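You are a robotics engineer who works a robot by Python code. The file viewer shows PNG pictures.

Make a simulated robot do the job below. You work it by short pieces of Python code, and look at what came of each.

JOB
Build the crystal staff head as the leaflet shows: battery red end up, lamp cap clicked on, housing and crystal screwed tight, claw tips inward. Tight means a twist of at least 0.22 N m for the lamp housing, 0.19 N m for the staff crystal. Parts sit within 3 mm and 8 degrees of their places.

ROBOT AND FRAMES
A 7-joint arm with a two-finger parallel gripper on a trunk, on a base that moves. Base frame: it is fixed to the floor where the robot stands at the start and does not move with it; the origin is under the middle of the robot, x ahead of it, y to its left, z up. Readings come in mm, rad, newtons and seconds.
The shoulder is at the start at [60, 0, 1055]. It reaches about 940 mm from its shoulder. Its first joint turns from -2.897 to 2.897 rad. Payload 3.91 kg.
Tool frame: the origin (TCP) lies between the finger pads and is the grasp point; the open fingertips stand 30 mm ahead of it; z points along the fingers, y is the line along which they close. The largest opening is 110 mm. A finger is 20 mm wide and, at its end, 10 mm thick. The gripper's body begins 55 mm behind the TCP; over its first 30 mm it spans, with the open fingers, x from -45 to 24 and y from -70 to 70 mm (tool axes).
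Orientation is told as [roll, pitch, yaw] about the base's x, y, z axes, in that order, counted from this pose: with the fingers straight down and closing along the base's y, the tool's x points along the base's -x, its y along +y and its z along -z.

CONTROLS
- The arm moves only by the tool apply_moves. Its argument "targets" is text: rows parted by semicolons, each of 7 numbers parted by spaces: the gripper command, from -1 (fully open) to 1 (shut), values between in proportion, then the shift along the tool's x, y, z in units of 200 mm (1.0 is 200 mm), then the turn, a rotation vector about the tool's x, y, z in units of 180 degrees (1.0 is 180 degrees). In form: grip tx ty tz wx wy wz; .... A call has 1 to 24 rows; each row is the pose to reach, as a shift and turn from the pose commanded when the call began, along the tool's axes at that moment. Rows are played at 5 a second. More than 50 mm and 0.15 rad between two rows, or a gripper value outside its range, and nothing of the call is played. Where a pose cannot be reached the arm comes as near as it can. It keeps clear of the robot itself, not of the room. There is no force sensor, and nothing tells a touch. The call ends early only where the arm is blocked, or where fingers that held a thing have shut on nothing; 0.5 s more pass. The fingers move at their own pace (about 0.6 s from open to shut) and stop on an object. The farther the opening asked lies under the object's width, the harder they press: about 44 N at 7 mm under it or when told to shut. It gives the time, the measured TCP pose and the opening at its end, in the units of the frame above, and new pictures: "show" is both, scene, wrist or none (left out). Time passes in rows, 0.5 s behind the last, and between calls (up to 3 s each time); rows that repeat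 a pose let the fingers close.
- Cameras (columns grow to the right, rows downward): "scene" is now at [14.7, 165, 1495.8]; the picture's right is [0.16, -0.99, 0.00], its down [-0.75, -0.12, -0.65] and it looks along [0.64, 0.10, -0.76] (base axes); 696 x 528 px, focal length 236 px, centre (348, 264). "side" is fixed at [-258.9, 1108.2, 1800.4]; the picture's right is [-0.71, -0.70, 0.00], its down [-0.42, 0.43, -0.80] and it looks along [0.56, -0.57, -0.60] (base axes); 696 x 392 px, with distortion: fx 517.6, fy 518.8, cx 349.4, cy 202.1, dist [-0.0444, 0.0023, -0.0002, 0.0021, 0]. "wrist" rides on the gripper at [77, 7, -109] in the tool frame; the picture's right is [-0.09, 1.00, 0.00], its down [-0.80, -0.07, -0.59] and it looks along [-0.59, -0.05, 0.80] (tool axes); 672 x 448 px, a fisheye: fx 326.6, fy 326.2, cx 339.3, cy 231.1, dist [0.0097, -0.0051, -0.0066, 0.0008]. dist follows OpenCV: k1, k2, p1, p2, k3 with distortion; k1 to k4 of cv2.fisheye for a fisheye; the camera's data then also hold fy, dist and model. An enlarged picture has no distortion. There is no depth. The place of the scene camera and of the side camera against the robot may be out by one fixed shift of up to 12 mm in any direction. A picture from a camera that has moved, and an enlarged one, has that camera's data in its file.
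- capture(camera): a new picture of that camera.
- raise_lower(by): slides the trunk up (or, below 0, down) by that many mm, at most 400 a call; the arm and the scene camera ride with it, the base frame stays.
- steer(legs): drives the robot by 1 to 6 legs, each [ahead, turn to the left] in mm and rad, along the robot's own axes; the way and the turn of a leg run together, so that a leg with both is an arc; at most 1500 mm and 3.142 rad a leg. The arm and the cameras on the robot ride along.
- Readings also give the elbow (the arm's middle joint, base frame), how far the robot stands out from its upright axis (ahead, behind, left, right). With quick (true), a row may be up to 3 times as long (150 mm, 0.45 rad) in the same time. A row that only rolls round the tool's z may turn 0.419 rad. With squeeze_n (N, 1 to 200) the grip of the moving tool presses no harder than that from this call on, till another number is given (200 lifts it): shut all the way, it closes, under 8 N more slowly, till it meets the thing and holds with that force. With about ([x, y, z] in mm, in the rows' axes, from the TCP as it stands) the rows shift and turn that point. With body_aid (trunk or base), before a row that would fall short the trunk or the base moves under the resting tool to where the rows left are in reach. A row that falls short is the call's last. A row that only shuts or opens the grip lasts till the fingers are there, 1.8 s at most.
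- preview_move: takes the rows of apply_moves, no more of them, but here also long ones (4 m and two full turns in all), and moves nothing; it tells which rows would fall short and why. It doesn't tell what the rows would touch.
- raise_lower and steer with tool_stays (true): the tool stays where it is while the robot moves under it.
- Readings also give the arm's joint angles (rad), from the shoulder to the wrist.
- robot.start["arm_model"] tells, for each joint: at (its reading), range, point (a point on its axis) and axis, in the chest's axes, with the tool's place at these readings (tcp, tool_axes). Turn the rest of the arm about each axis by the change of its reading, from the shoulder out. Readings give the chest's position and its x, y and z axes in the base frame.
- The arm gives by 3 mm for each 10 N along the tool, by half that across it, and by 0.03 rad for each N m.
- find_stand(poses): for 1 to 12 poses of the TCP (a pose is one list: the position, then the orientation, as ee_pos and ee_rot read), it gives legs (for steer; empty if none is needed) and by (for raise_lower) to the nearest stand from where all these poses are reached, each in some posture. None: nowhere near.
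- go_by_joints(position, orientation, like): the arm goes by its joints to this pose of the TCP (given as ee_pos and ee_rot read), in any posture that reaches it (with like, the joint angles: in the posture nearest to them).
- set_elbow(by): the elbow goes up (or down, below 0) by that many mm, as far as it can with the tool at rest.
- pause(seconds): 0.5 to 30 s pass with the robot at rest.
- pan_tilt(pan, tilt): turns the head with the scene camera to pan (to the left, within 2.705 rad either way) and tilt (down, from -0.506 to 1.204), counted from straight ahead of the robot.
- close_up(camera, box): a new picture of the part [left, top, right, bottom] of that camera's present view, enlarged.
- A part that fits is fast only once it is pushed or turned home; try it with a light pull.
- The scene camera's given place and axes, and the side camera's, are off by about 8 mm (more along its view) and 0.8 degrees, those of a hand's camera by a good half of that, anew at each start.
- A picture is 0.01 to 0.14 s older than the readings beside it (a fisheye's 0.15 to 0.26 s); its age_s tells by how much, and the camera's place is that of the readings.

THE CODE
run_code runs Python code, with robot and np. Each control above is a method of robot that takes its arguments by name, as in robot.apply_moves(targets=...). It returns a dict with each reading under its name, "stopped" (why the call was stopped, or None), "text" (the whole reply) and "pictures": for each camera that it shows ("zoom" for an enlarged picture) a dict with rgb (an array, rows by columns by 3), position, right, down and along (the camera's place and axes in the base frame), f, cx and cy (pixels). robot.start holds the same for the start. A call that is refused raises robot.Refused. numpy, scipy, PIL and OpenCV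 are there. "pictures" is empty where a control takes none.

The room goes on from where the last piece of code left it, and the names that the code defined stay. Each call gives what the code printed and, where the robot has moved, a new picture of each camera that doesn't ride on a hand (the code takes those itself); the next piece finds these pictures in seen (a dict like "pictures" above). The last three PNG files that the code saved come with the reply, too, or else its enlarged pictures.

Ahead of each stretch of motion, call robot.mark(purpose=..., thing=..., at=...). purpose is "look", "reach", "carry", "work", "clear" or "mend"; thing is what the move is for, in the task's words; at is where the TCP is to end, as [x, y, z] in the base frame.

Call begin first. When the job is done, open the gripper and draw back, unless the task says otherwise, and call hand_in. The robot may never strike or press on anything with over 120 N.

Request:
begin()

```text
The code runs in /workdir/runs/start0.
time_s: 0.0
ee_pos: [370.4, -82.7, 1121.2]
ee_rot: [0.0, -0.001, -0.001]
gripper_width: 110.2
joint angles: [0.213, -0.134, -0.044, 2.131, -0.007, 1.145, -0.253]
elbow: [47.6, 0.3, 1438.5]
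trunk travel left (down, up): [-500.0, 110.0]
robot x, y, heading: [2.0, -0.3, 0.001]
stands out: [419.0, 250.0, 258.0, 258.0]
chest position: [0.7, 0.2, 1054.8]
chest axes: [[1.0, 0.0, 0.0], [0.0, 1.0, -0.0001], [0.0, 0.0001, 1.0]]
head pan, tilt: [0.162, 0.859]
at 0 s; pictures: scene, side
```

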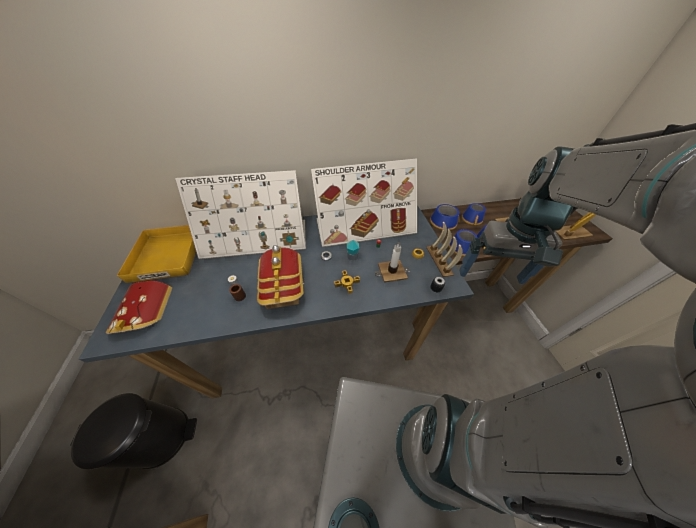

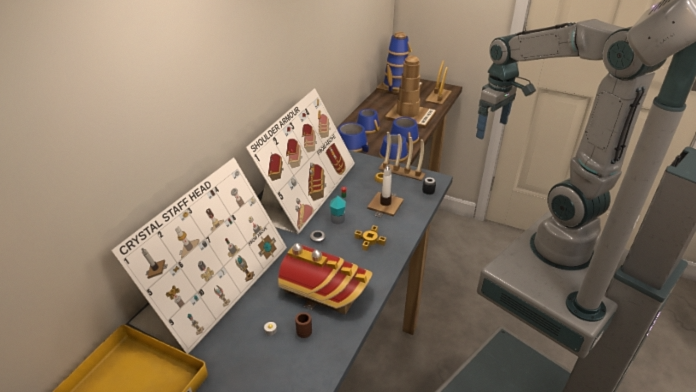

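```python
from PIL import Image
print(robot.start.keys())
print(robot.start['arm_model'])
def save(p,name):
    Image.fromarray(p['rgb']).save(name)
r=robot.close_up(camera='scene',box=[170,160,310,265]); print(r['text']); z1=r['pictures']['zoom']; save(z1,'a.png')
print({k:v for k,v in z1.items() if k!='rgb'}, z1['rgb'].shape)
r=robot.close_up(camera='side',box=[105,150,295,360]); z2=r['pictures']['zoom']; save(z2,'b.png')
r=robot.close_up(camera='scene',box=[310,205,480,310]); z3=r['pictures']['zoom']; save(z3,'c.png')
```

```text
dict_keys(['stopped', 'text', 'time_s', 'ee_pos', 'ee_rot', 'gripper_width', 'joint angles', 'elbow', 'trunk travel left (down, up)', 'robot x, y, heading', 'stands out', 'chest position', 'chest axes', 'head pan, tilt', 'pictures', 'arm_model'])
{'at': [0.21258, -0.13456, -0.04346, 2.13175, -0.00646, 1.14441, -0.25307], 'range': [[-2.86234, 2.86234], [-1.46608, 2.05949], [-2.56563, 2.56563], [0.03491, 2.56563], [-2.86234, 2.86234], [-2.00713, 2.00713], [-3.00197, 3.00197]], 'point': [[60.0, -0.1, -159.9], [60.0, -0.1, 0.1], [45.0, 3.2, 113.0], [46.4, 1.2, 381.7], [160.2, -28.5, 369.8], [370.0, -82.7, 271.3], [370.0, -82.7, 201.3]], 'axis': [[0.0, 0.0001, -1.0], [0.211, 0.9775, 0.0001], [-0.1312, 0.0283, 0.991], [0.2529, 0.9675, 0.0059], [0.8814, -0.2279, -0.4137], [0.2504, 0.9682, 0.0001], [0.0, 0.0001, -1.0]], 'slides': [False, False, False, False, False, False, False], 'tcp': [369.9, -82.7, 66.3], 'tool_axes': [[-1.0, 0.0001, 0.0], [0.0001, 1.0, 0.0001], [0.0, 0.0001, -1.0]]}
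4.97 times; it has an f, cx and cy of its own
{'position': array([  14.7,  165. , 1495.8]), 'right': array([ 1.609e-01, -9.870e-01,  1.000e-04]), 'down': array([-0.7474, -0.1219, -0.6531]), 'along': array([ 0.6446,  0.105 , -0.7573]), 'f': 1170.9, 'cx': 884.9, 'cy': 520.0, 'age_s': 0.026} (528, 696, 3)
at 0 s; pictures: a.png, b.png, c.png
```

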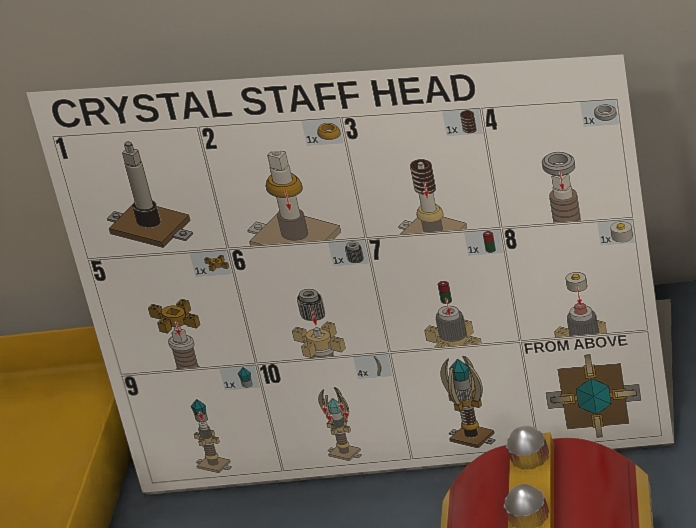

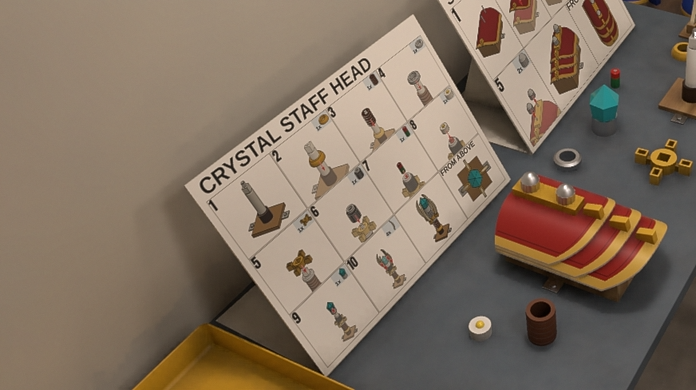

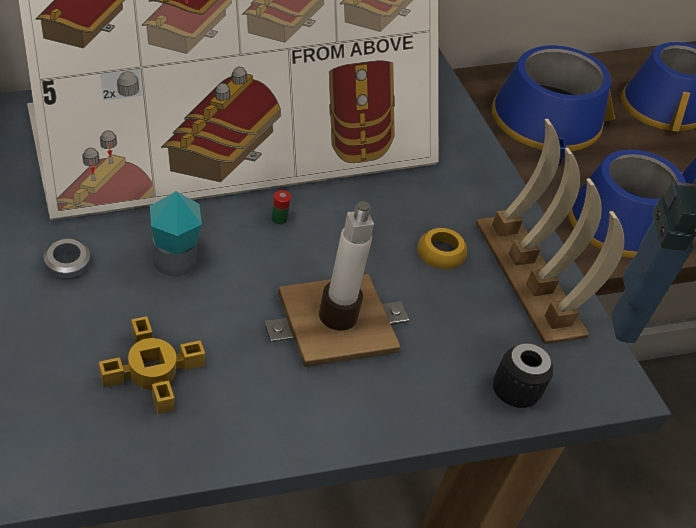

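```python
def zoom(cam,box,name=None):
    r=robot.close_up(camera=cam,box=box); z=r['pictures']['zoom']
    if name: save(z,name)
    return z
a=zoom('scene',[176,176,242,226],'a.png')
b=zoom('scene',[234,174,300,224],'b.png')
c=zoom('scene',[186,206,252,256],'c.png')
```

```text
at 0 s; pictures: a.png, b.png, c.png
```

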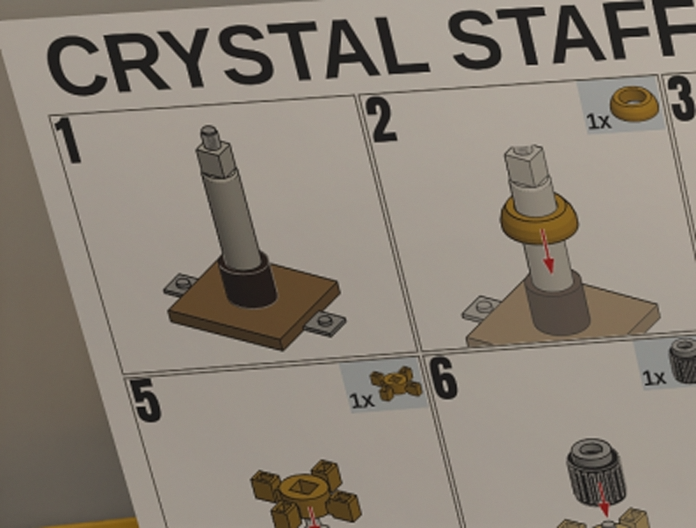

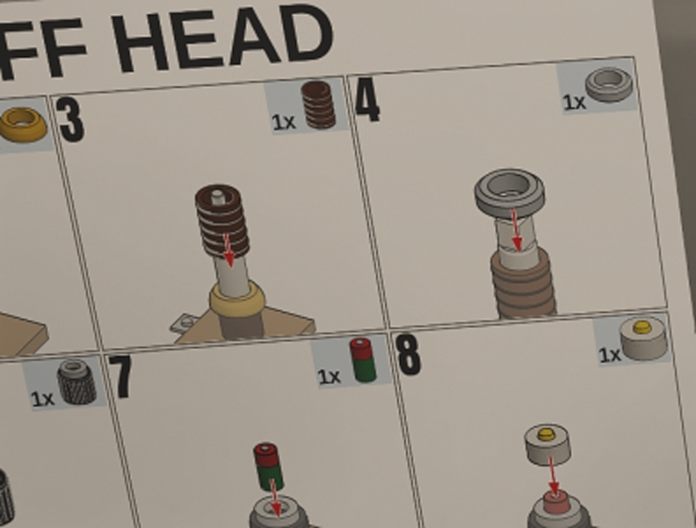

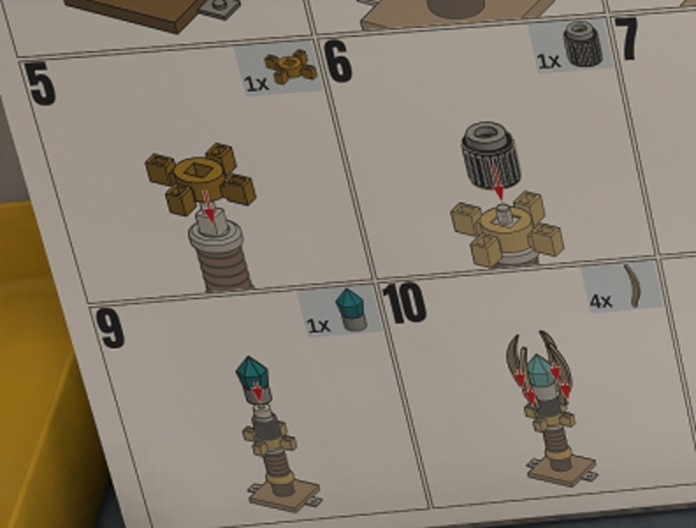

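```python
a=zoom('scene',[240,202,306,252],'a.png')
b=zoom('scene',[368,230,434,290],'b.png')
c=zoom('scene',[405,220,485,296],'c.png')
```

```text
at 0 s; pictures: a.png, b.png, c.png
```

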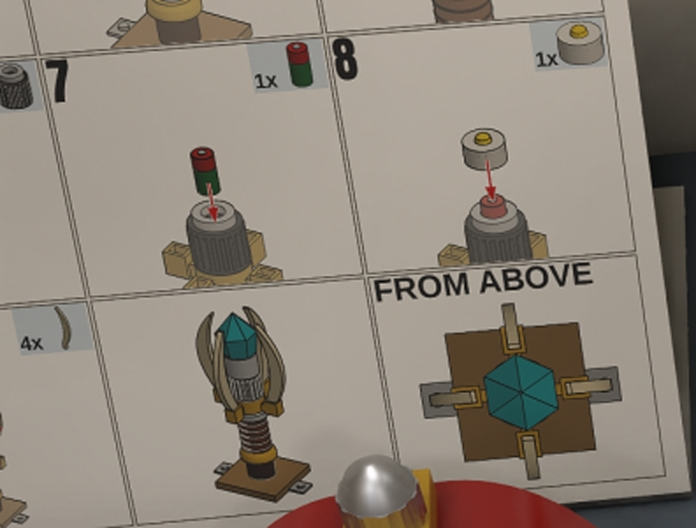

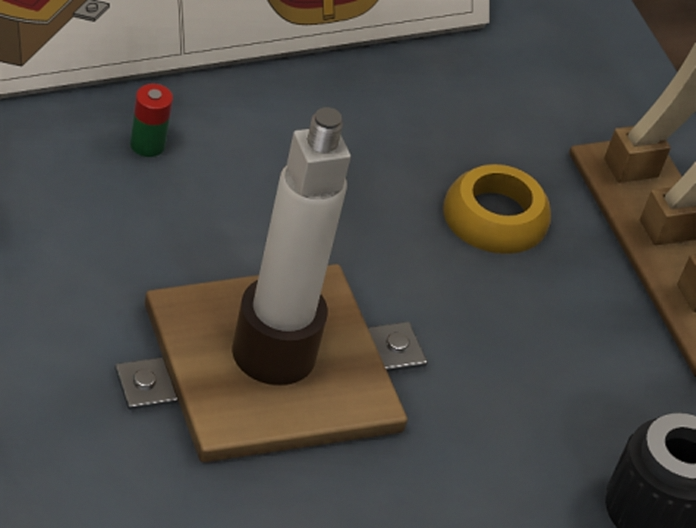

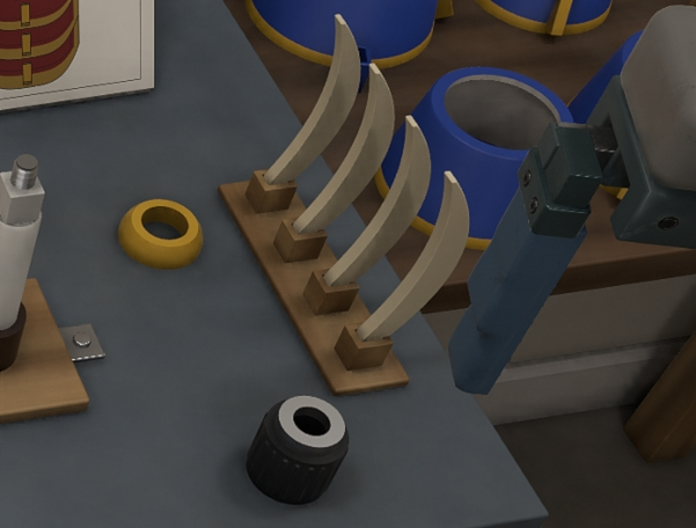

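```python
S1=zoom('scene',[312,232,384,297],'a.png')
S2=zoom('scene',[210,262,270,312],'b.png')
D1=zoom('side',[345,125,455,220],'c.png')
for z in (S1,S2,D1): print({k:v for k,v in z.items() if k!='rgb'}, z['rgb'].shape)
```

```text
{'position': array([  14.7,  165. , 1495.8]), 'right': array([ 1.609e-01, -9.870e-01,  1.000e-04]), 'down': array([-0.7474, -0.1219, -0.6531]), 'along': array([ 0.6446,  0.105 , -0.7573]), 'f': 1913.2, 'cx': 348.0, 'cy': 259.9, 'age_s': 0.026} (528, 696, 3)
{'position': array([  14.7,  165. , 1495.8]), 'right': array([ 1.609e-01, -9.870e-01,  1.000e-04]), 'down': array([-0.7474, -0.1219, -0.6531]), 'along': array([ 0.6446,  0.105 , -0.7573]), 'f': 2487.1, 'cx': 1488.5, 'cy': 21.1, 'age_s': 0.026} (528, 696, 3)
{'position': array([-258.9, 1108.2, 1800.4]), 'right': array([-0.7115, -0.7027,  0.    ]), 'down': array([-0.424 ,  0.4294, -0.7974]), 'along': array([ 0.5603, -0.5673, -0.6035]), 'f': 2123.1, 'cx': 140.1, 'cy': 315.9, 'age_s': 0.053} (390, 696, 3)
at 0 s; pictures: a.png, b.png, c.png
```

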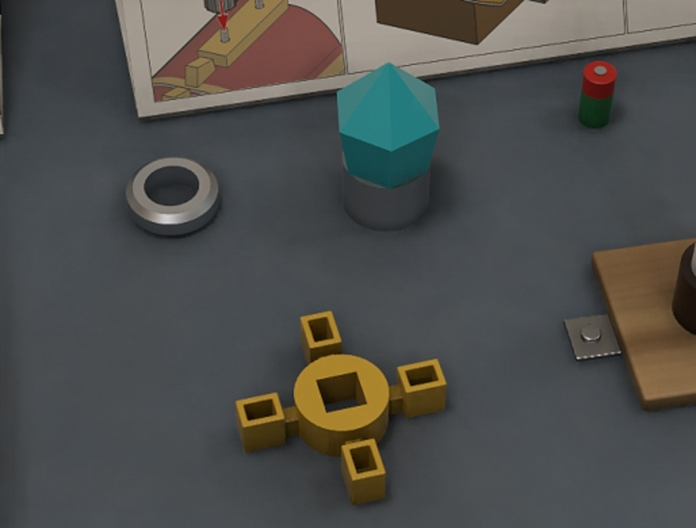

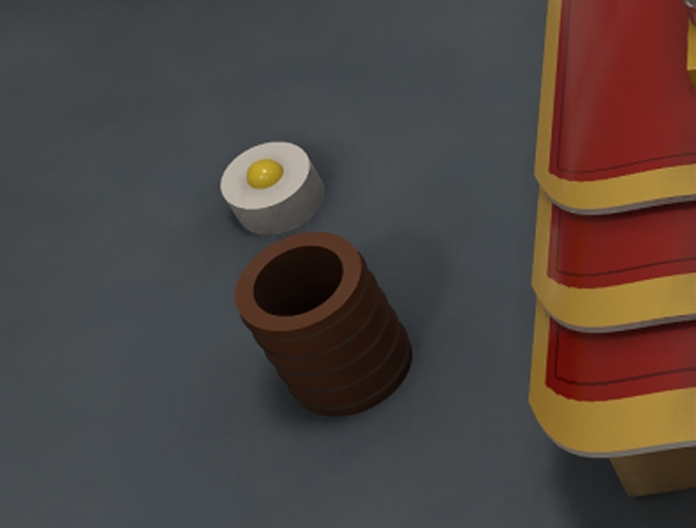

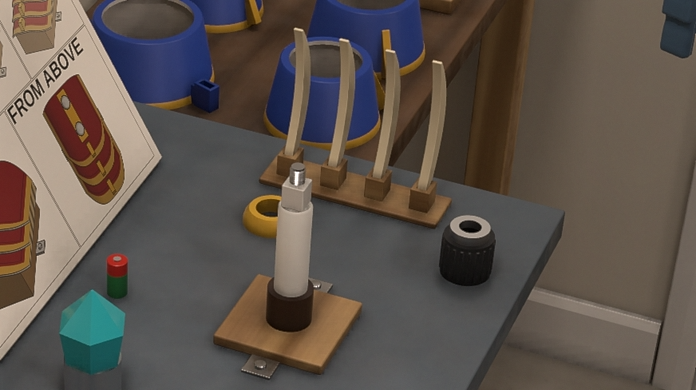

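```python
D2=zoom('side',[295,178,411,256],'a.png')
D3=zoom('side',[240,290,356,355],'b.png')
r=robot.capture(camera='wrist'); W0=r['pictures']['wrist']; save(W0,'c.png')
print({k:v for k,v in W0.items() if k!='rgb'})
print(r)
```

```text
{'position': array([ 293.5,  -75.7, 1229.6]), 'right': array([ 8.760e-02,  9.961e-01, -1.000e-04]), 'down': array([ 0.8004, -0.0703,  0.5953]), 'along': array([ 0.593 , -0.0522, -0.8034]), 'f': 326.6, 'cx': 339.3, 'cy': 231.1, 'fy': 326.2, 'dist': array([ 0.0097, -0.0051, -0.0066,  0.0008]), 'model': 'fisheye', 'age_s': 0.182}
{'stopped': None, 'text': 'taken', 'taken': '', 'pictures': {'wrist': {'position': array([ 293.5,  -75.7, 1229.6]), 'right': array([ 8.760e-02,  9.961e-01, -1.000e-04]), 'down': array([ 0.8004, -0.0703,  0.5953]), 'along': array([ 0.593 , -0.0522, -0.8034]), 'f': 326.6, 'cx': 339.3, 'cy': 231.1, 'fy': 326.2, 'dist': array([ 0.0097, -0.0051, -0.0066,  0.0008]), 'model': 'fisheye', 'age_s': 0.182, 'rgb': array([[[0, 1, 0],
        [0, 0, 0],
        [0, 0, 0],
        ...,
        [0, 0, 0],
        [0, 0, 0],
        [0, 0, 0]],

       [[0, 1, 0],
        [0, 0, 0],
        [1, 0, 0],
        ...,
        [0, 0, 0],
        [0, 0, 0],
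        [1, 1, 1]],

       [[1, 0, 1],
        [0, 0, 0],
        [1, 0, 1],
        ...,
        [0, 0, 0],
        [0, 1, 0],
        [0, 0, 0]],

       ...,

       [[0, 0, 1],
        [0, 0, 0],
        [0, 0, 0],
        ...,
        [0, 0, 0],
        [0, 0, 0],
        [1, 0, 0]],

       [[0, 0, 0],
        [0, 0, 0],
        [0, 0, 0],
        ...,
        [1, 1, 2],
        [0, 0, 0],
        [0, 0, 0]],

       [[0, 0, 0],
        [1, 0, 1],
        [1, 1, 0],
        ...,
        [1, 1, 1],
        [1, 0, 1],
        [0, 0, 0]]], shape=(448, 672, 3), dtype=uint8)}}}
at 0 s; pictures: a.png, b.png, c.png
```

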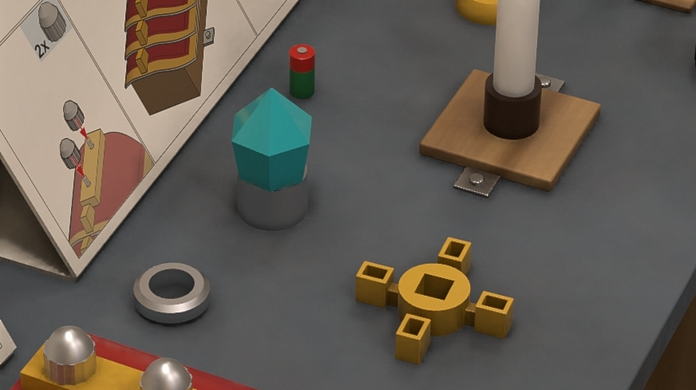

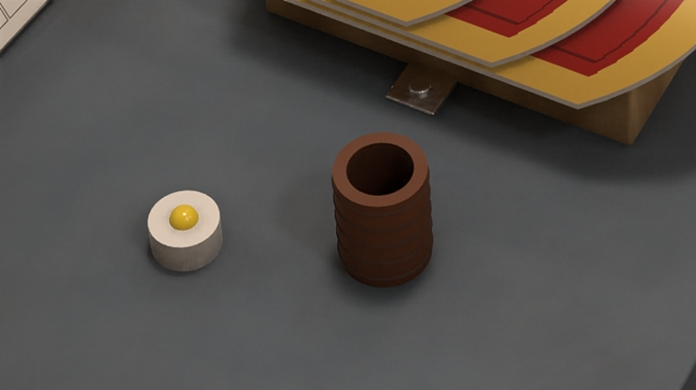

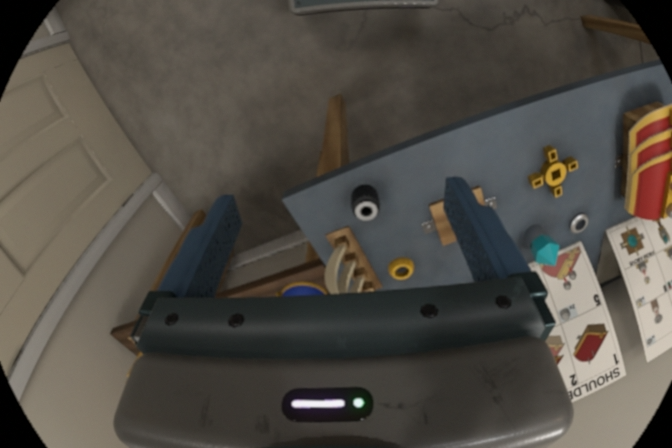

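```python
import cv2
from scipy.spatial.transform import Rotation as Rot
from scipy.optimize import least_squares
np.set_printoptions(precision=2,suppress=True,linewidth=160)
def camR(p):
    M=np.stack([p['right'],p['down'],p['along']],1).astype(float)
    U,_,Vt=np.linalg.svd(M); return U@Vt
def ray(p,u,v):
    d=np.array([(u-p['cx'])/p['f'],(v-p['cy'])/p.get('fy',p['f']),1.0]); d=camR(p)@d
    return np.array(p['position'],float),d/np.linalg.norm(d)
def tri(rs):
    A=np.zeros((3,3));b=np.zeros(3)
    for o,d in rs:
        M=np.eye(3)-np.outer(d,d);A+=M;b+=M@o
    X=np.linalg.solve(A,b)
    return X,[round(float(np.linalg.norm(np.cross(X-o,d))),1) for o,d in rs]
def onz(p,u,v,z):
    o,d=ray(p,u,v); return o+d*(z-o[2])/d[2]
S3=b; S4=c
print('battery top',tri([ray(S1,600,70.5),ray(D2,302,49.5)]))
print('crystal tip',tri([ray(S1,389,63),ray(D2,272,88)]))
print('silver ring',tri([ray(S1,172,185),ray(D2,171,284)]))
print('cross',tri([ray(S1,342,391),ray(D2,434,286)]))
print('stud top',tri([ray(S3,327,117),ray(D1,298,168)]))
print('housing',tri([ray(S4,312,421),ray(D1,469,227)]))
print('cap',tri([ray(S2,265,174),ray(D3,184,218)]))
print('sleeve',tri([ray(S2,298,281),ray(D3,380,169)]))
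print('bolt L',tri([ray(S3,145,378),ray(D1,260,364)]))
print('bolt R',tri([ray(S3,398,340),ray(D1,317,285)]))
print('claw tips',[tri([ray(S4,*p),ray(D1,*q)]) for p,q in [((339,17),(299,29)),((374,66),(345,40)),((411,118),(392,51)),((449,173),(439,62))]])
print('table corner',tri([ray(S4,547,516),ray(D1,564,212)]))
Wa=zoom('wrist',[315,170,435,295],'a.png')
Wb=zoom('wrist',[500,135,620,275],'b.png')
Wc=zoom('wrist',[400,160,520,260],'c.png')
for z in (Wa,Wb,Wc): print({k:v for k,v in z.items() if k!='rgb'}, z['rgb'].shape)
```

```text
battery top (array([713.84, 153.02, 832.89]), [6.1, 6.1])
crystal tip (array([642.13, 249.3 , 889.87]), [6.3, 6.3])
silver ring (array([624.11, 351.98, 809.7 ]), [6.4, 6.4])
cross (array([509.93, 249.07, 814.33]), [6.9, 6.9])
stud top (array([587.02,  90.7 , 947.82]), [7.5, 7.5])
housing (array([540.78, -69.39, 838.1 ]), [7.7, 7.7])
cap (array([454.65, 663.8 , 809.95]), [5.7, 5.7])
sleeve (array([394.49, 608.55, 843.67]), [5.9, 5.9])
bolt L (array([571.8 , 142.81, 800.2 ]), [7.1, 7.1])
bolt R (array([606.56,  37.17, 803.02]), [8.2, 8.2])
claw tips [(array([722.22, -66.3 , 947.65]), [6.9, 6.9]), (array([685.02, -79.71, 947.42]), [7.4, 7.4]), (array([647.4 , -92.87, 947.59]), [8.0, 8.0]), (array([ 610.12, -105.45,  947.85]), [8.4, 8.4])]
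table corner (array([ 534.58, -197.91,  793.17]), [8.0, 8.0])
{'position': array([ 293.5,  -75.7, 1229.6]), 'right': array([ 0.09,  1.  , -0.  ]), 'down': array([ 0.8 , -0.07,  0.6 ]), 'along': array([ 0.59, -0.05, -0.8 ]), 'f': 1684.3, 'cx': 142.1, 'cy': 327.9, 'age_s': 0.182} (672, 672, 3)
{'position': array([ 293.5,  -75.7, 1229.6]), 'right': array([ 0.09,  1.  , -0.  ]), 'down': array([ 0.8 , -0.07,  0.6 ]), 'along': array([ 0.59, -0.05, -0.8 ]), 'f': 996.8, 'cx': -534.5, 'cy': 451.6, 'age_s': 0.182} (672, 672, 3)
{'position': array([ 293.5,  -75.7, 1229.6]), 'right': array([ 0.09,  1.  , -0.  ]), 'down': array([ 0.8 , -0.07,  0.6 ]), 'along': array([ 0.59, -0.05, -0.8 ]), 'f': 1530.1, 'cx': -287.9, 'cy': 449.3, 'age_s': 0.182} (672, 672, 3)
at 0 s; pictures: a.png, b.png, c.png
```

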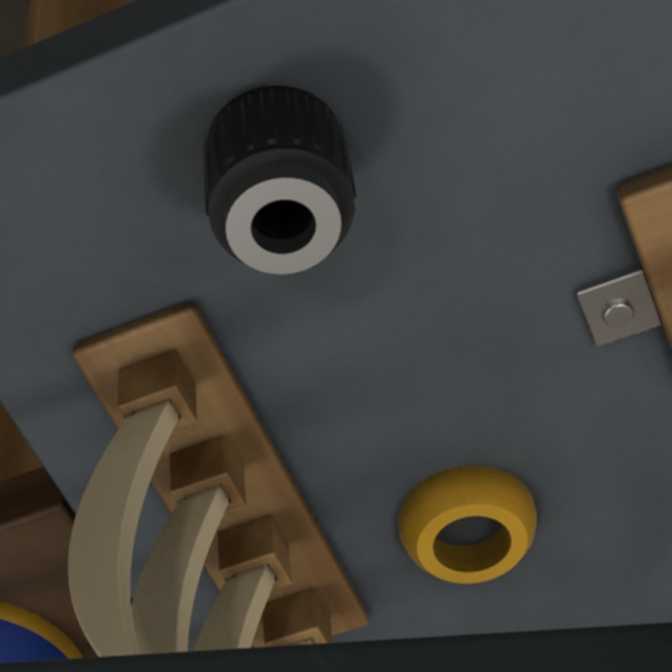

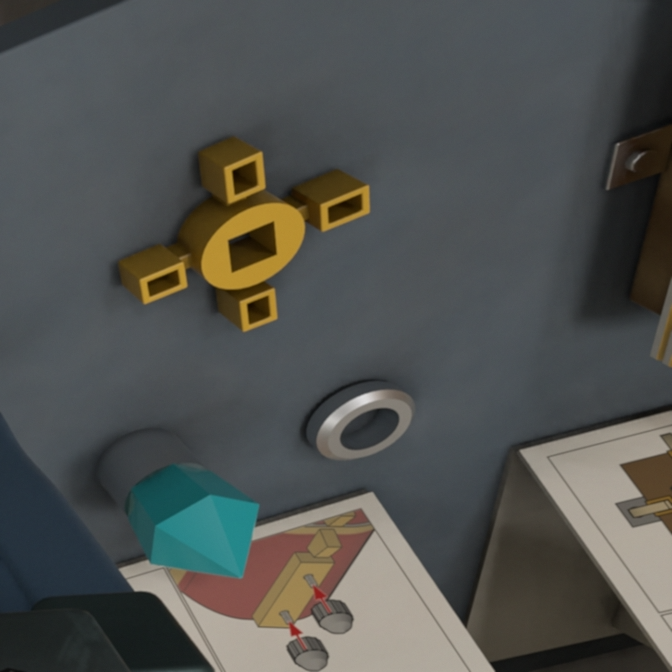

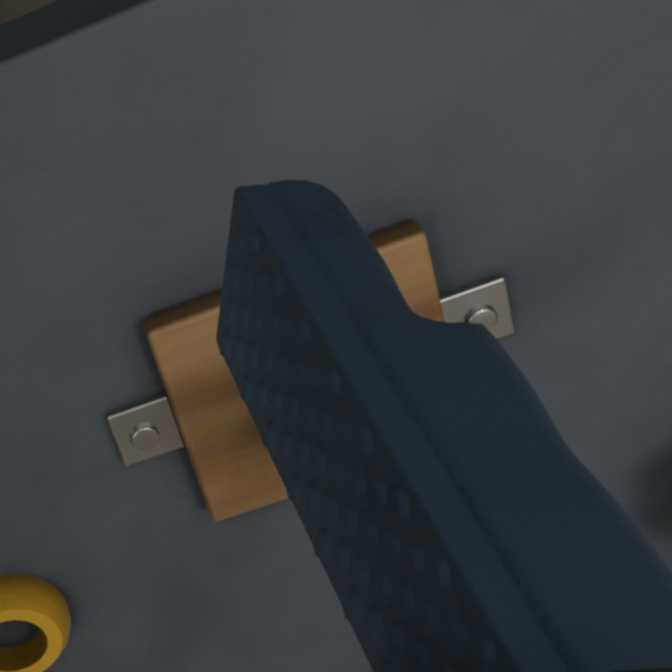

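```python
F1=zoom('wrist',[160,180,280,300],'a.png')
F2=zoom('wrist',[420,165,540,285],'b.png')
G1=zoom('side',[440,55,580,145],'c.png')
sc0=robot.start['pictures']['scene']; sd0=robot.start['pictures']['side']
print('plate corner',tri([ray(sc0,341,377),ray(sd0,480,271)]))
print('leg foot',tri([ray(sc0,408,358),ray(sd0,409,333)]))
poses=[[455,664,830,0,0,0.9],[394,609,850,0,0,0.9],[722,-66,900,0,0,0.32],[587,91,1120,0,0,0.32],[714,153,840,0,0,0.32],[541,-69,840,0,0,0.32]]
print(robot.find_stand(poses=poses))
```

```text
plate corner (array([172.25, 207.98, 872.13]), [6.1, 6.1])
leg foot (array([ 597.35, -130.89,  -46.04]), [3.7, 3.7])
{'stopped': None, 'text': 'legs: [[0.0, 0.785], [212.1, 0.0], [0.0, -0.785]]\nby: 100.0', 'legs': [[0.0, 0.785], [212.1, 0.0], [0.0, -0.785]], 'by': 100.0, 'pictures': {}}
at 0 s; pictures: scene, side, a.png, b.png, c.png
```

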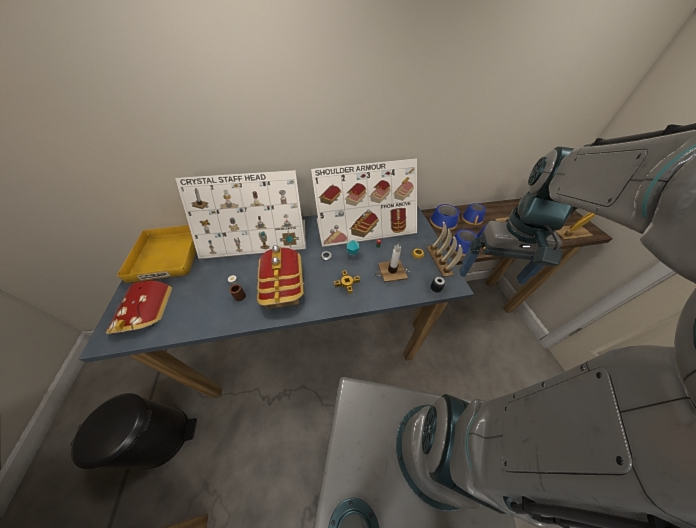

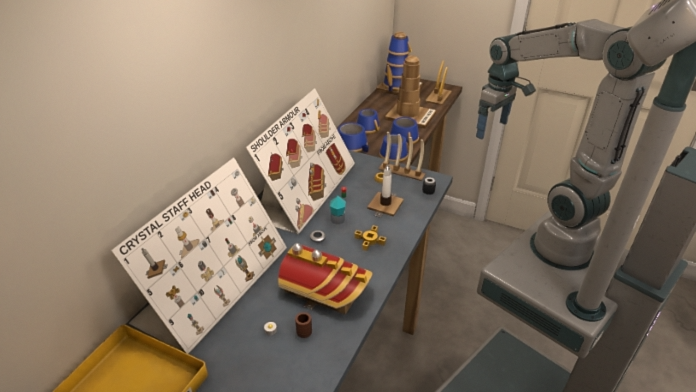

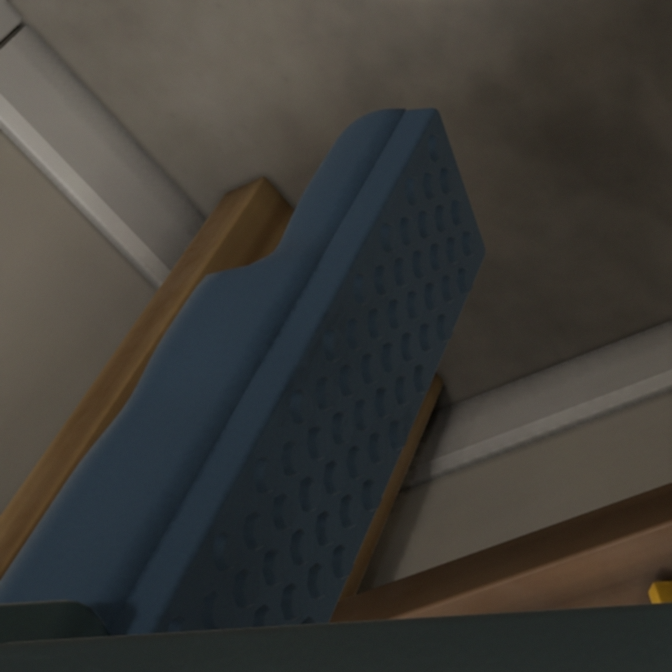

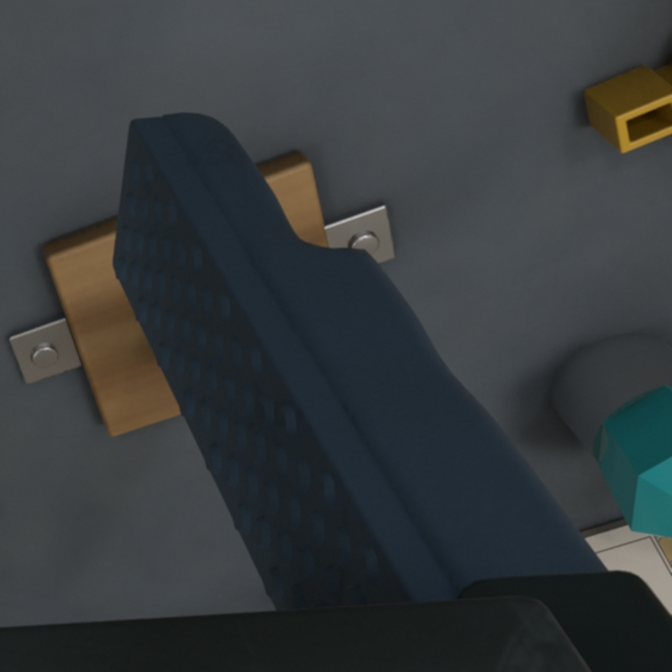

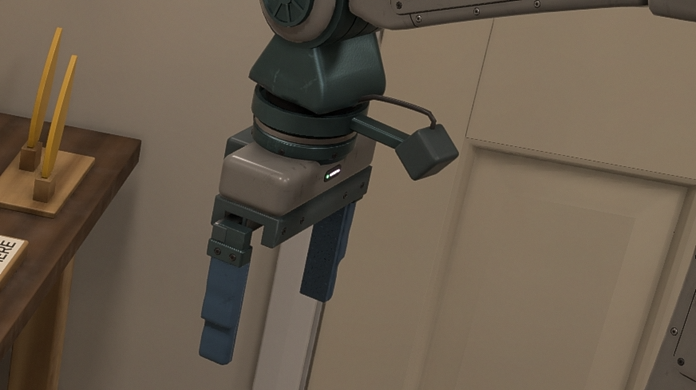

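```python
CAL={'wrist':np.zeros(6),'scene':np.zeros(6),'side':np.zeros(6)}
for p in (S1,S2,S3,S4,sc0): p['cam']='scene'
for p in (D1,D2,D3,G1,sd0): p['cam']='side'
for p in (Wa,Wb,Wc,F1,F2,W0): p['cam']='wrist'
def zoom(cam,box,name=None):
    r=robot.close_up(camera=cam,box=[int(round(x)) for x in box]); z=dict(r['pictures']['zoom']); z['cam']=cam
    if name: save(z,name)
    return z
def pose(p,cal=None):
    if cal is None and 'pose' in p: return p['pose']
    c=(cal or CAL)[p['cam']]
    if '_R' not in p: p['_R']=camR(p)
    Rn=p['_R']
    return Rn@Rot.from_rotvec(c[:3]).as_matrix(), np.array(p['position'],float)+Rn@c[3:]
def proj(p,X,cal=None):
    R,t=pose(p,cal); Y=(np.asarray(X,float)-t)@R
    x=Y[...,0]/Y[...,2]; y=Y[...,1]/Y[...,2]
    if p.get('model')=='fisheye':
        r=np.hypot(x,y)+1e-12; th=np.arctan2(np.hypot(Y[...,0],Y[...,1]),Y[...,2]); k=p['dist']; td=th*(1+k[0]*th**2+k[1]*th**4+k[2]*th**6+k[3]*th**8)
        rr=np.hypot(Y[...,0],Y[...,1])+1e-12; x=Y[...,0]/rr*td; y=Y[...,1]/rr*td
    elif 'dist' in p:
        k=p['dist']; r2=x*x+y*y; s=1+k[0]*r2+k[1]*r2*r2; x,y=x*s+2*k[2]*x*y+k[3]*(r2+2*x*x), y*s+k[2]*(r2+2*y*y)+2*k[3]*x*y
    return np.stack([p['cx']+p['f']*x,p['cy']+p.get('fy',p['f'])*y],-1)
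def ray(p,u,v):
    R,t=pose(p); d=R@np.array([(u-p['cx'])/p['f'],(v-p['cy'])/p.get('fy',p['f']),1.0]); return t,d/np.linalg.norm(d)
# nominal mount
Rt0=np.array(robot.start['arm_model']['tool_axes']).T
U,_,Vt=np.linalg.svd(Rt0);Rt0=U@Vt
Rmount=Rt0.T@camR(W0); print(np.round(Rmount,4).tolist())
t0=np.array([370.5,-82.6,1121.1]); print(Rt0.T@(W0['position']-t0))
fc={'Ln':[10,-55,30],'Lf':[-10,-55,30],'Rn':[10,55,30],'Rf':[-10,55,30]}
for k,v in fc.items():
    X=t0+Rt0@np.array(v); print(k,proj(F1 if k[0]=='L' else F2,X),proj(G1,X))
G2=zoom('scene',[450,215,560,298],'a.png')
for k,v in fc.items():
    X=t0+Rt0@np.array(v); print(k,proj(G2,X))
```

```text
[[-0.0875, -0.8004, -0.593], [0.9962, -0.0702, -0.0522], [0.0002, -0.5953, 0.8035]]
[  77.     6.9 -108.5]
Ln [398.05  43.3 ] [305.97 286.79]
Lf [453.96 208.95] [280.05 276.84]
Rn [160.01  53.47] [214.16 345.07]
Rf [136.95 221.69] [187.84 334.22]
Ln [415.5  439.52]
Lf [398.1  392.66]
Rn [ 73.68 397.33]
Rf [ 65.11 352.54]
at 0 s; pictures: a.png
```

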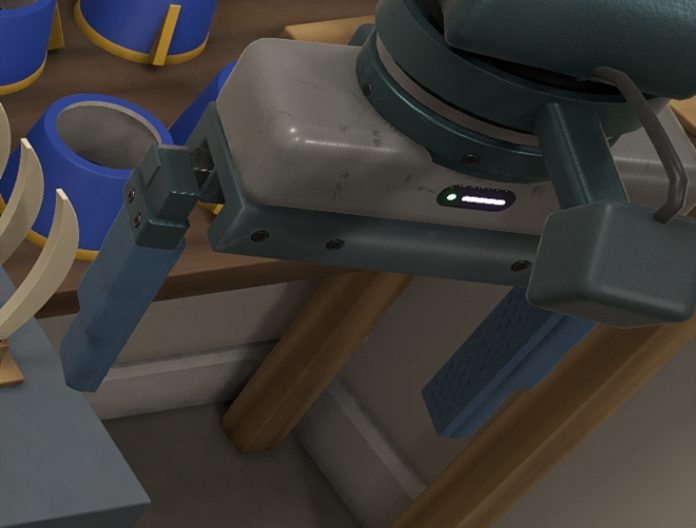

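```python
obs=[('bat',S1,600,70.5),('bat',D2,302,49.5),('bat',S3,154.5,94.5),('bat',D1,117,258.5),
('ctip',S1,389,63),('ctip',D2,272,88),('ctip',Wb,241,577),
('silver',S1,172,185),('silver',D2,171,284),('silver',Wb,370,428),
('cross',S1,342,391),('cross',D2,434,286),('cross',Wb,253,247),
('stud',S3,327,117),('stud',D1,298,168),
('hous',S4,312,421),('hous',D1,469,227),('hous',Wa,283.5,226),
('gold',S3,502.5,193.5),('gold',Wa,472,543),
('cap',S2,265,174),('cap',D3,184,218),('sleeve',S2,298,281),('sleeve',D3,380,169),
('boltL',S3,145,378),('boltL',D1,260,364),('boltL',Wc,483,317),
('boltR',S3,398,340),('boltR',D1,317,285),('boltR',Wc,145.5,438),('boltR',Wa,619,315),
('t1',S4,339,17),('t1',D1,299,29),('t2',S4,374,66),('t2',D1,345,40),('t3',S4,411,118),('t3',D1,392,51),('t4',S4,449,173),('t4',D1,439,62),
('tc',S4,547,516),('tc',D1,564,212),
('sN',S1,363,457),('sN',D2,495,302),('sN',Wb,245,178),
('sL',S1,260,409),('sL',D2,414,326),('sL',Wb,345,208),
('sF',S1,320,330),('sF',D2,455,247),('sF',Wb,259,309),
('sR',S1,421,375),('sR',D2,455,247),('sR',Wb,163,283),
('leafc',S1,141,116),('leafc',D2,76,276),('leafc',Wb,371,493)]
obs=[o for o in obs if not(o[0] in('sF',) and o[1] is D2)]+[('sF',D2,374,271)]
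fobs=[('Ln',F1,437,109),('Lf',F1,485,252),('Rn',F2,131,122),('Rf',F2,113,267),('Ln',G2,439,435),('Lf',G2,421,391),('Ln',G1,325,301),('Lf',G1,301,291)]
names=sorted(set(o[0] for o in obs))
X0=np.array([tri([ray(o[1],o[2],o[3]) for o in obs if o[0]==n])[0] for n in names])
def unpack(x):
    return {'wrist':x[0:6],'scene':x[6:12],'side':x[12:18]},x[18:21],x[21:].reshape(-1,3)
def res(x):
    cal,fg,X=unpack(x); r=[]
    for n,p,u,v in obs: r+=list((proj(p,X[names.index(n)],cal)-[u,v])/1.0)
    for n,p,u,v in fobs:
        q=np.sign(fc[n])*fg; r+=list((proj(p,t0+Rt0@q,cal)-[u,v])/2.0)
    r+=list(cal['wrist']/([.008]*3+[4]*3))+list(cal['scene']/([.014]*3+[12]*3))+list(cal['side']/([.014]*3+[12]*3))
    r+=list((fg-[10,55,30])/[1,.3,.5])
    return np.array(r)
s=least_squares(res,np.r_[np.zeros(18),10,55,30,X0.ravel()],x_scale='jac')
cal,fg,X=unpack(s.x)
for k in cal: print(k,np.degrees(cal[k][:3]),cal[k][3:])
print(fg)
for n,x in zip(names,X): print(n,x)
print(s.fun)
```

```text
wrist [-0.19 -0.17  0.04] [ 0.08 -5.52 -9.16]
scene [-0.13 -0.43 -0.2 ] [-3.47  1.5  -1.55]
side [-0.13 -0.19 -0.76] [-5.05 -7.72  0.24]
[ 9.4  54.84 30.07]
bat [715.4  163.   833.95]
boltL [570.87 152.34 805.02]
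boltR [610.13  45.96 805.19]
cap [448.88 670.15 816.69]
cross [507.99 257.98 820.45]
ctip [643.06 258.79 891.85]
gold [700.47   1.34 810.82]
hous [542.61 -59.64 842.63]
leafc [673.87 390.42 805.4 ]
sF [541.26 273.49 819.66]
sL [492.57 291.36 820.1 ]
sN [474.65 242.82 820.18]
sR [523.04 224.34 820.17]
silver [621.62 361.48 814.  ]
sleeve [389.77 614.56 850.5 ]
stud [591.32  98.96 948.76]
t1 [731.49 -59.44 944.88]
t2 [694.08 -73.16 945.14]
t3 [656.21 -86.55 945.9 ]
t4 [618.52 -99.24 946.83]
tc [ 536.4  -186.7   799.39]
[ 0.04 -0.3   0.39  1.17  0.14 -0.81  0.36  0.28  0.11 -0.46  0.04  0.16  0.01 -0.35 -0.46  0.34  0.08 -0.36 -0.21  0.21 -0.66 -0.1   0.43 -0.2  -0.36  0.07
 -0.05  0.3  -0.27 -0.55 -0.25 -0.03  0.56  0.38 -0.06  0.22 -0.02  0.28  0.02  0.21 -0.03  0.36 -0.26 -0.34  0.01 -0.13  0.11  0.13 -0.34  0.8   0.59  0.2
  0.02  0.86  1.17  0.23 -2.02 -1.1   0.15 -0.62  0.34 -0.22  0.05 -0.24  0.13  0.38 -0.02  0.12 -0.07 -0.18 -0.09  0.48 -0.31 -0.75 -0.12  0.7  -0.49 -1.1
  0.04 -0.37  0.37  0.51 -0.02  0.78 -0.54 -0.67  0.06  0.14 -0.03  0.18 -0.18 -0.25 -0.02 -0.05  0.09 -0.97  0.01  0.14  1.01 -0.54  0.03  1.16  0.56  0.03
 -0.34 -0.29 -0.07 -0.5  -0.27 -0.67  0.83  1.17 -0.19 -0.12 -0.24 -0.03  0.2  -0.09 -0.01  0.01 -0.66 -0.41  0.15 -0.44  0.18  0.16  0.01  0.27 -0.42 -0.38
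  0.09  0.02 -1.38 -2.29 -0.17 -0.53 -0.25 -0.29  0.13 -0.13 -0.17 -0.24 -0.95 -0.42 -0.64  0.02 -0.6  -0.53  0.15]
at 0 s; pictures: none, as the robot has not moved
```

```python
CAL.update({k:v.copy() for k,v in cal.items()})
P0=dict(zip(names,X.copy()))
robot.mark(purpose='reach',thing='gold ring',at=[700,1,832])
r=robot.steer(legs=[[130,0.32]]); print(r['text']); last=r
r=robot.capture(camera='wrist'); W1=dict(r['pictures']['wrist']); W1['cam']='wrist'; save(W1,'a.png')
print({k:(v.tolist() if hasattr(v,'tolist') else v) for k,v in W1.items() if k!='rgb'})
```

```text
time_s: 1.6
ee_pos: [504.1, 58.0, 1121.5]
ee_rot: [0.0, 0.0, 0.318]
gripper_width: 110.2
joint angles: [0.213, -0.136, -0.044, 2.131, -0.007, 1.145, -0.255]
elbow: [170.5, 38.6, 1437.1]
trunk travel left (down, up): [-500.0, 110.0]
robot x, y, heading: [130.1, 16.4, 0.318]
stands out: [419.0, 250.0, 258.0, 258.0]
chest position: [127.3, 20.3, 1054.4]
chest axes: [[0.9496, 0.3135, -0.0003], [-0.3135, 0.9496, -0.0001], [0.0003, 0.0002, 1.0]]
head pan, tilt: [0.162, 0.859]
{'position': [430.2, 39.8, 1230.4], 'right': [-0.2295, 0.9733, 0.0003], 'down': [0.783, 0.1845, 0.594], 'along': [0.5781, 0.1365, -0.8045], 'f': 326.6, 'cx': 339.3, 'cy': 231.1, 'fy': 326.2, 'dist': [0.0097, -0.0051, -0.0066, 0.0008], 'model': 'fisheye', 'age_s': 0.164, 'cam': 'wrist'}
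at 2 s; pictures: scene, side, a.png
```

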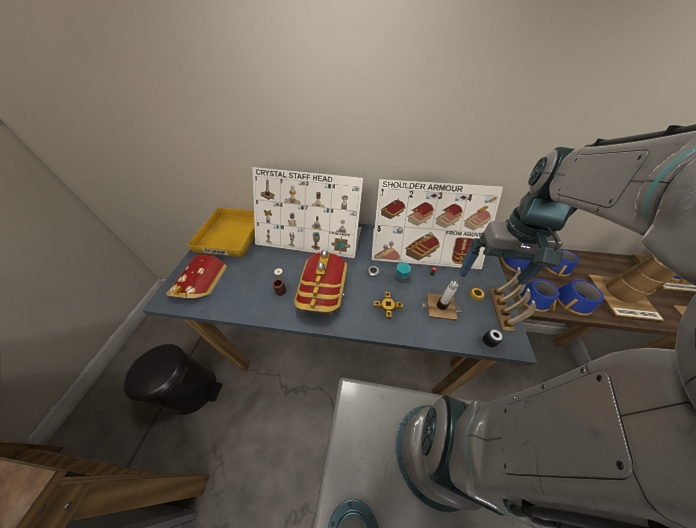

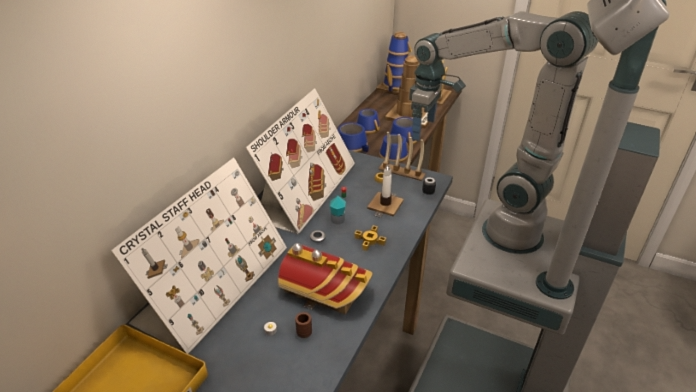

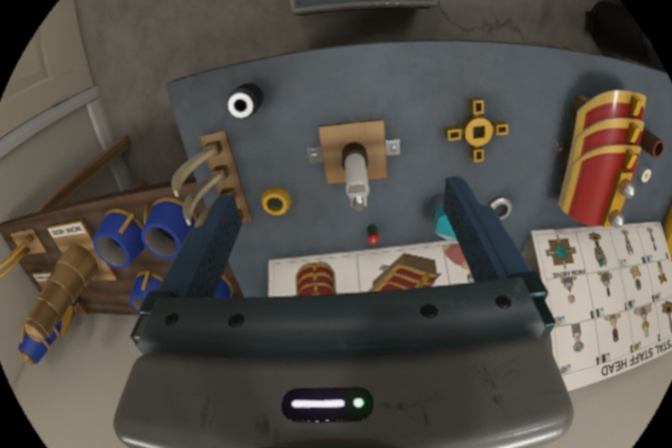

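```python
PICS=[]; ST={'n':1}
for p in (S1,S2,S3,S4,G2,D1,D2,D3,G1,Wa,Wb,Wc,F1,F2): p['st']=0; PICS.append(p)
FULL={}
def cap(cam):
    r=robot.capture(camera=cam); p=dict(r['pictures'][cam]); p['cam']=cam; p['st']=ST['n']; FULL[(cam,ST['n'])]=p; return p
def full(cam):
    return FULL.get((cam,ST['n'])) or cap(cam)
def look(cam,X,half=None,name=None,tag=None):
    p=full(cam); X=np.atleast_2d(np.array(X,float)); uv=proj(p,X); c=(uv.min(0)+uv.max(0))/2
    H,W=p['rgb'].shape[:2]
    h=half or {'wrist':56,'scene':44,'side':33}[cam]
    hx=h if cam=='wrist' else h*W/H
    c[0]=np.clip(c[0],hx,W-hx); c[1]=np.clip(c[1],h,H-h)
    z=zoom(cam,[c[0]-hx,c[1]-h,c[0]+hx,c[1]+h],name); z['st']=ST['n']; z['tag']=tag; PICS.append(z); return z
def sheet(ims,name,cols=2,scale=1):
    ims=[i['rgb'] if isinstance(i,dict) else i for i in ims]
    h=max(i.shape[0] for i in ims); w=max(i.shape[1] for i in ims); rows=(len(ims)+cols-1)//cols
    o=np.zeros((rows*h,cols*w,3),np.uint8)
    for k,i in enumerate(ims): o[(k//cols)*h:(k//cols)*h+i.shape[0],(k%cols)*w:(k%cols)*w+i.shape[1]]=i
    if scale!=1: o=cv2.resize(o,None,fx=scale,fy=scale,interpolation=cv2.INTER_AREA if scale<1 else cv2.INTER_CUBIC)
    Image.fromarray(o).save(name)
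READ={0:robot.start,1:last}
w1=[look('wrist',[[591,99,949],[591,99,800],[550,85,800]],56,tag='shaft'),look('wrist',P0['gold'],50,tag='gold'),look('wrist',P0['hous'],50,tag='hous'),look('wrist',P0['cross'],48,tag='cross')]
sheet(w1,'a.png')
w1b=[look('wrist',[[618,-99,946],[618,-99,810],[690,-70,900]],50,tag='claws'),look('wrist',[[760,120,830]],60,tag='leaf')]
s1=[look('scene',[[591,99,949],[591,99,800]],44,tag='shaft'),look('scene',[[618,-99,946],[540,-60,800],[731,-59,945]],44,tag='claws'),look('scene',[[508,258,810],[643,258,890]],44,tag='cross'),look('scene',[[420,640,820]],44,tag='cap')]
sheet(s1,'b.png')
L1=zoom('scene',[295,200,365,258]); L2=zoom('scene',[250,200,320,258]);sheet([L1,L2]+w1b,'c.png')
```

```text
at 2 s; pictures: a.png, b.png, c.png
```

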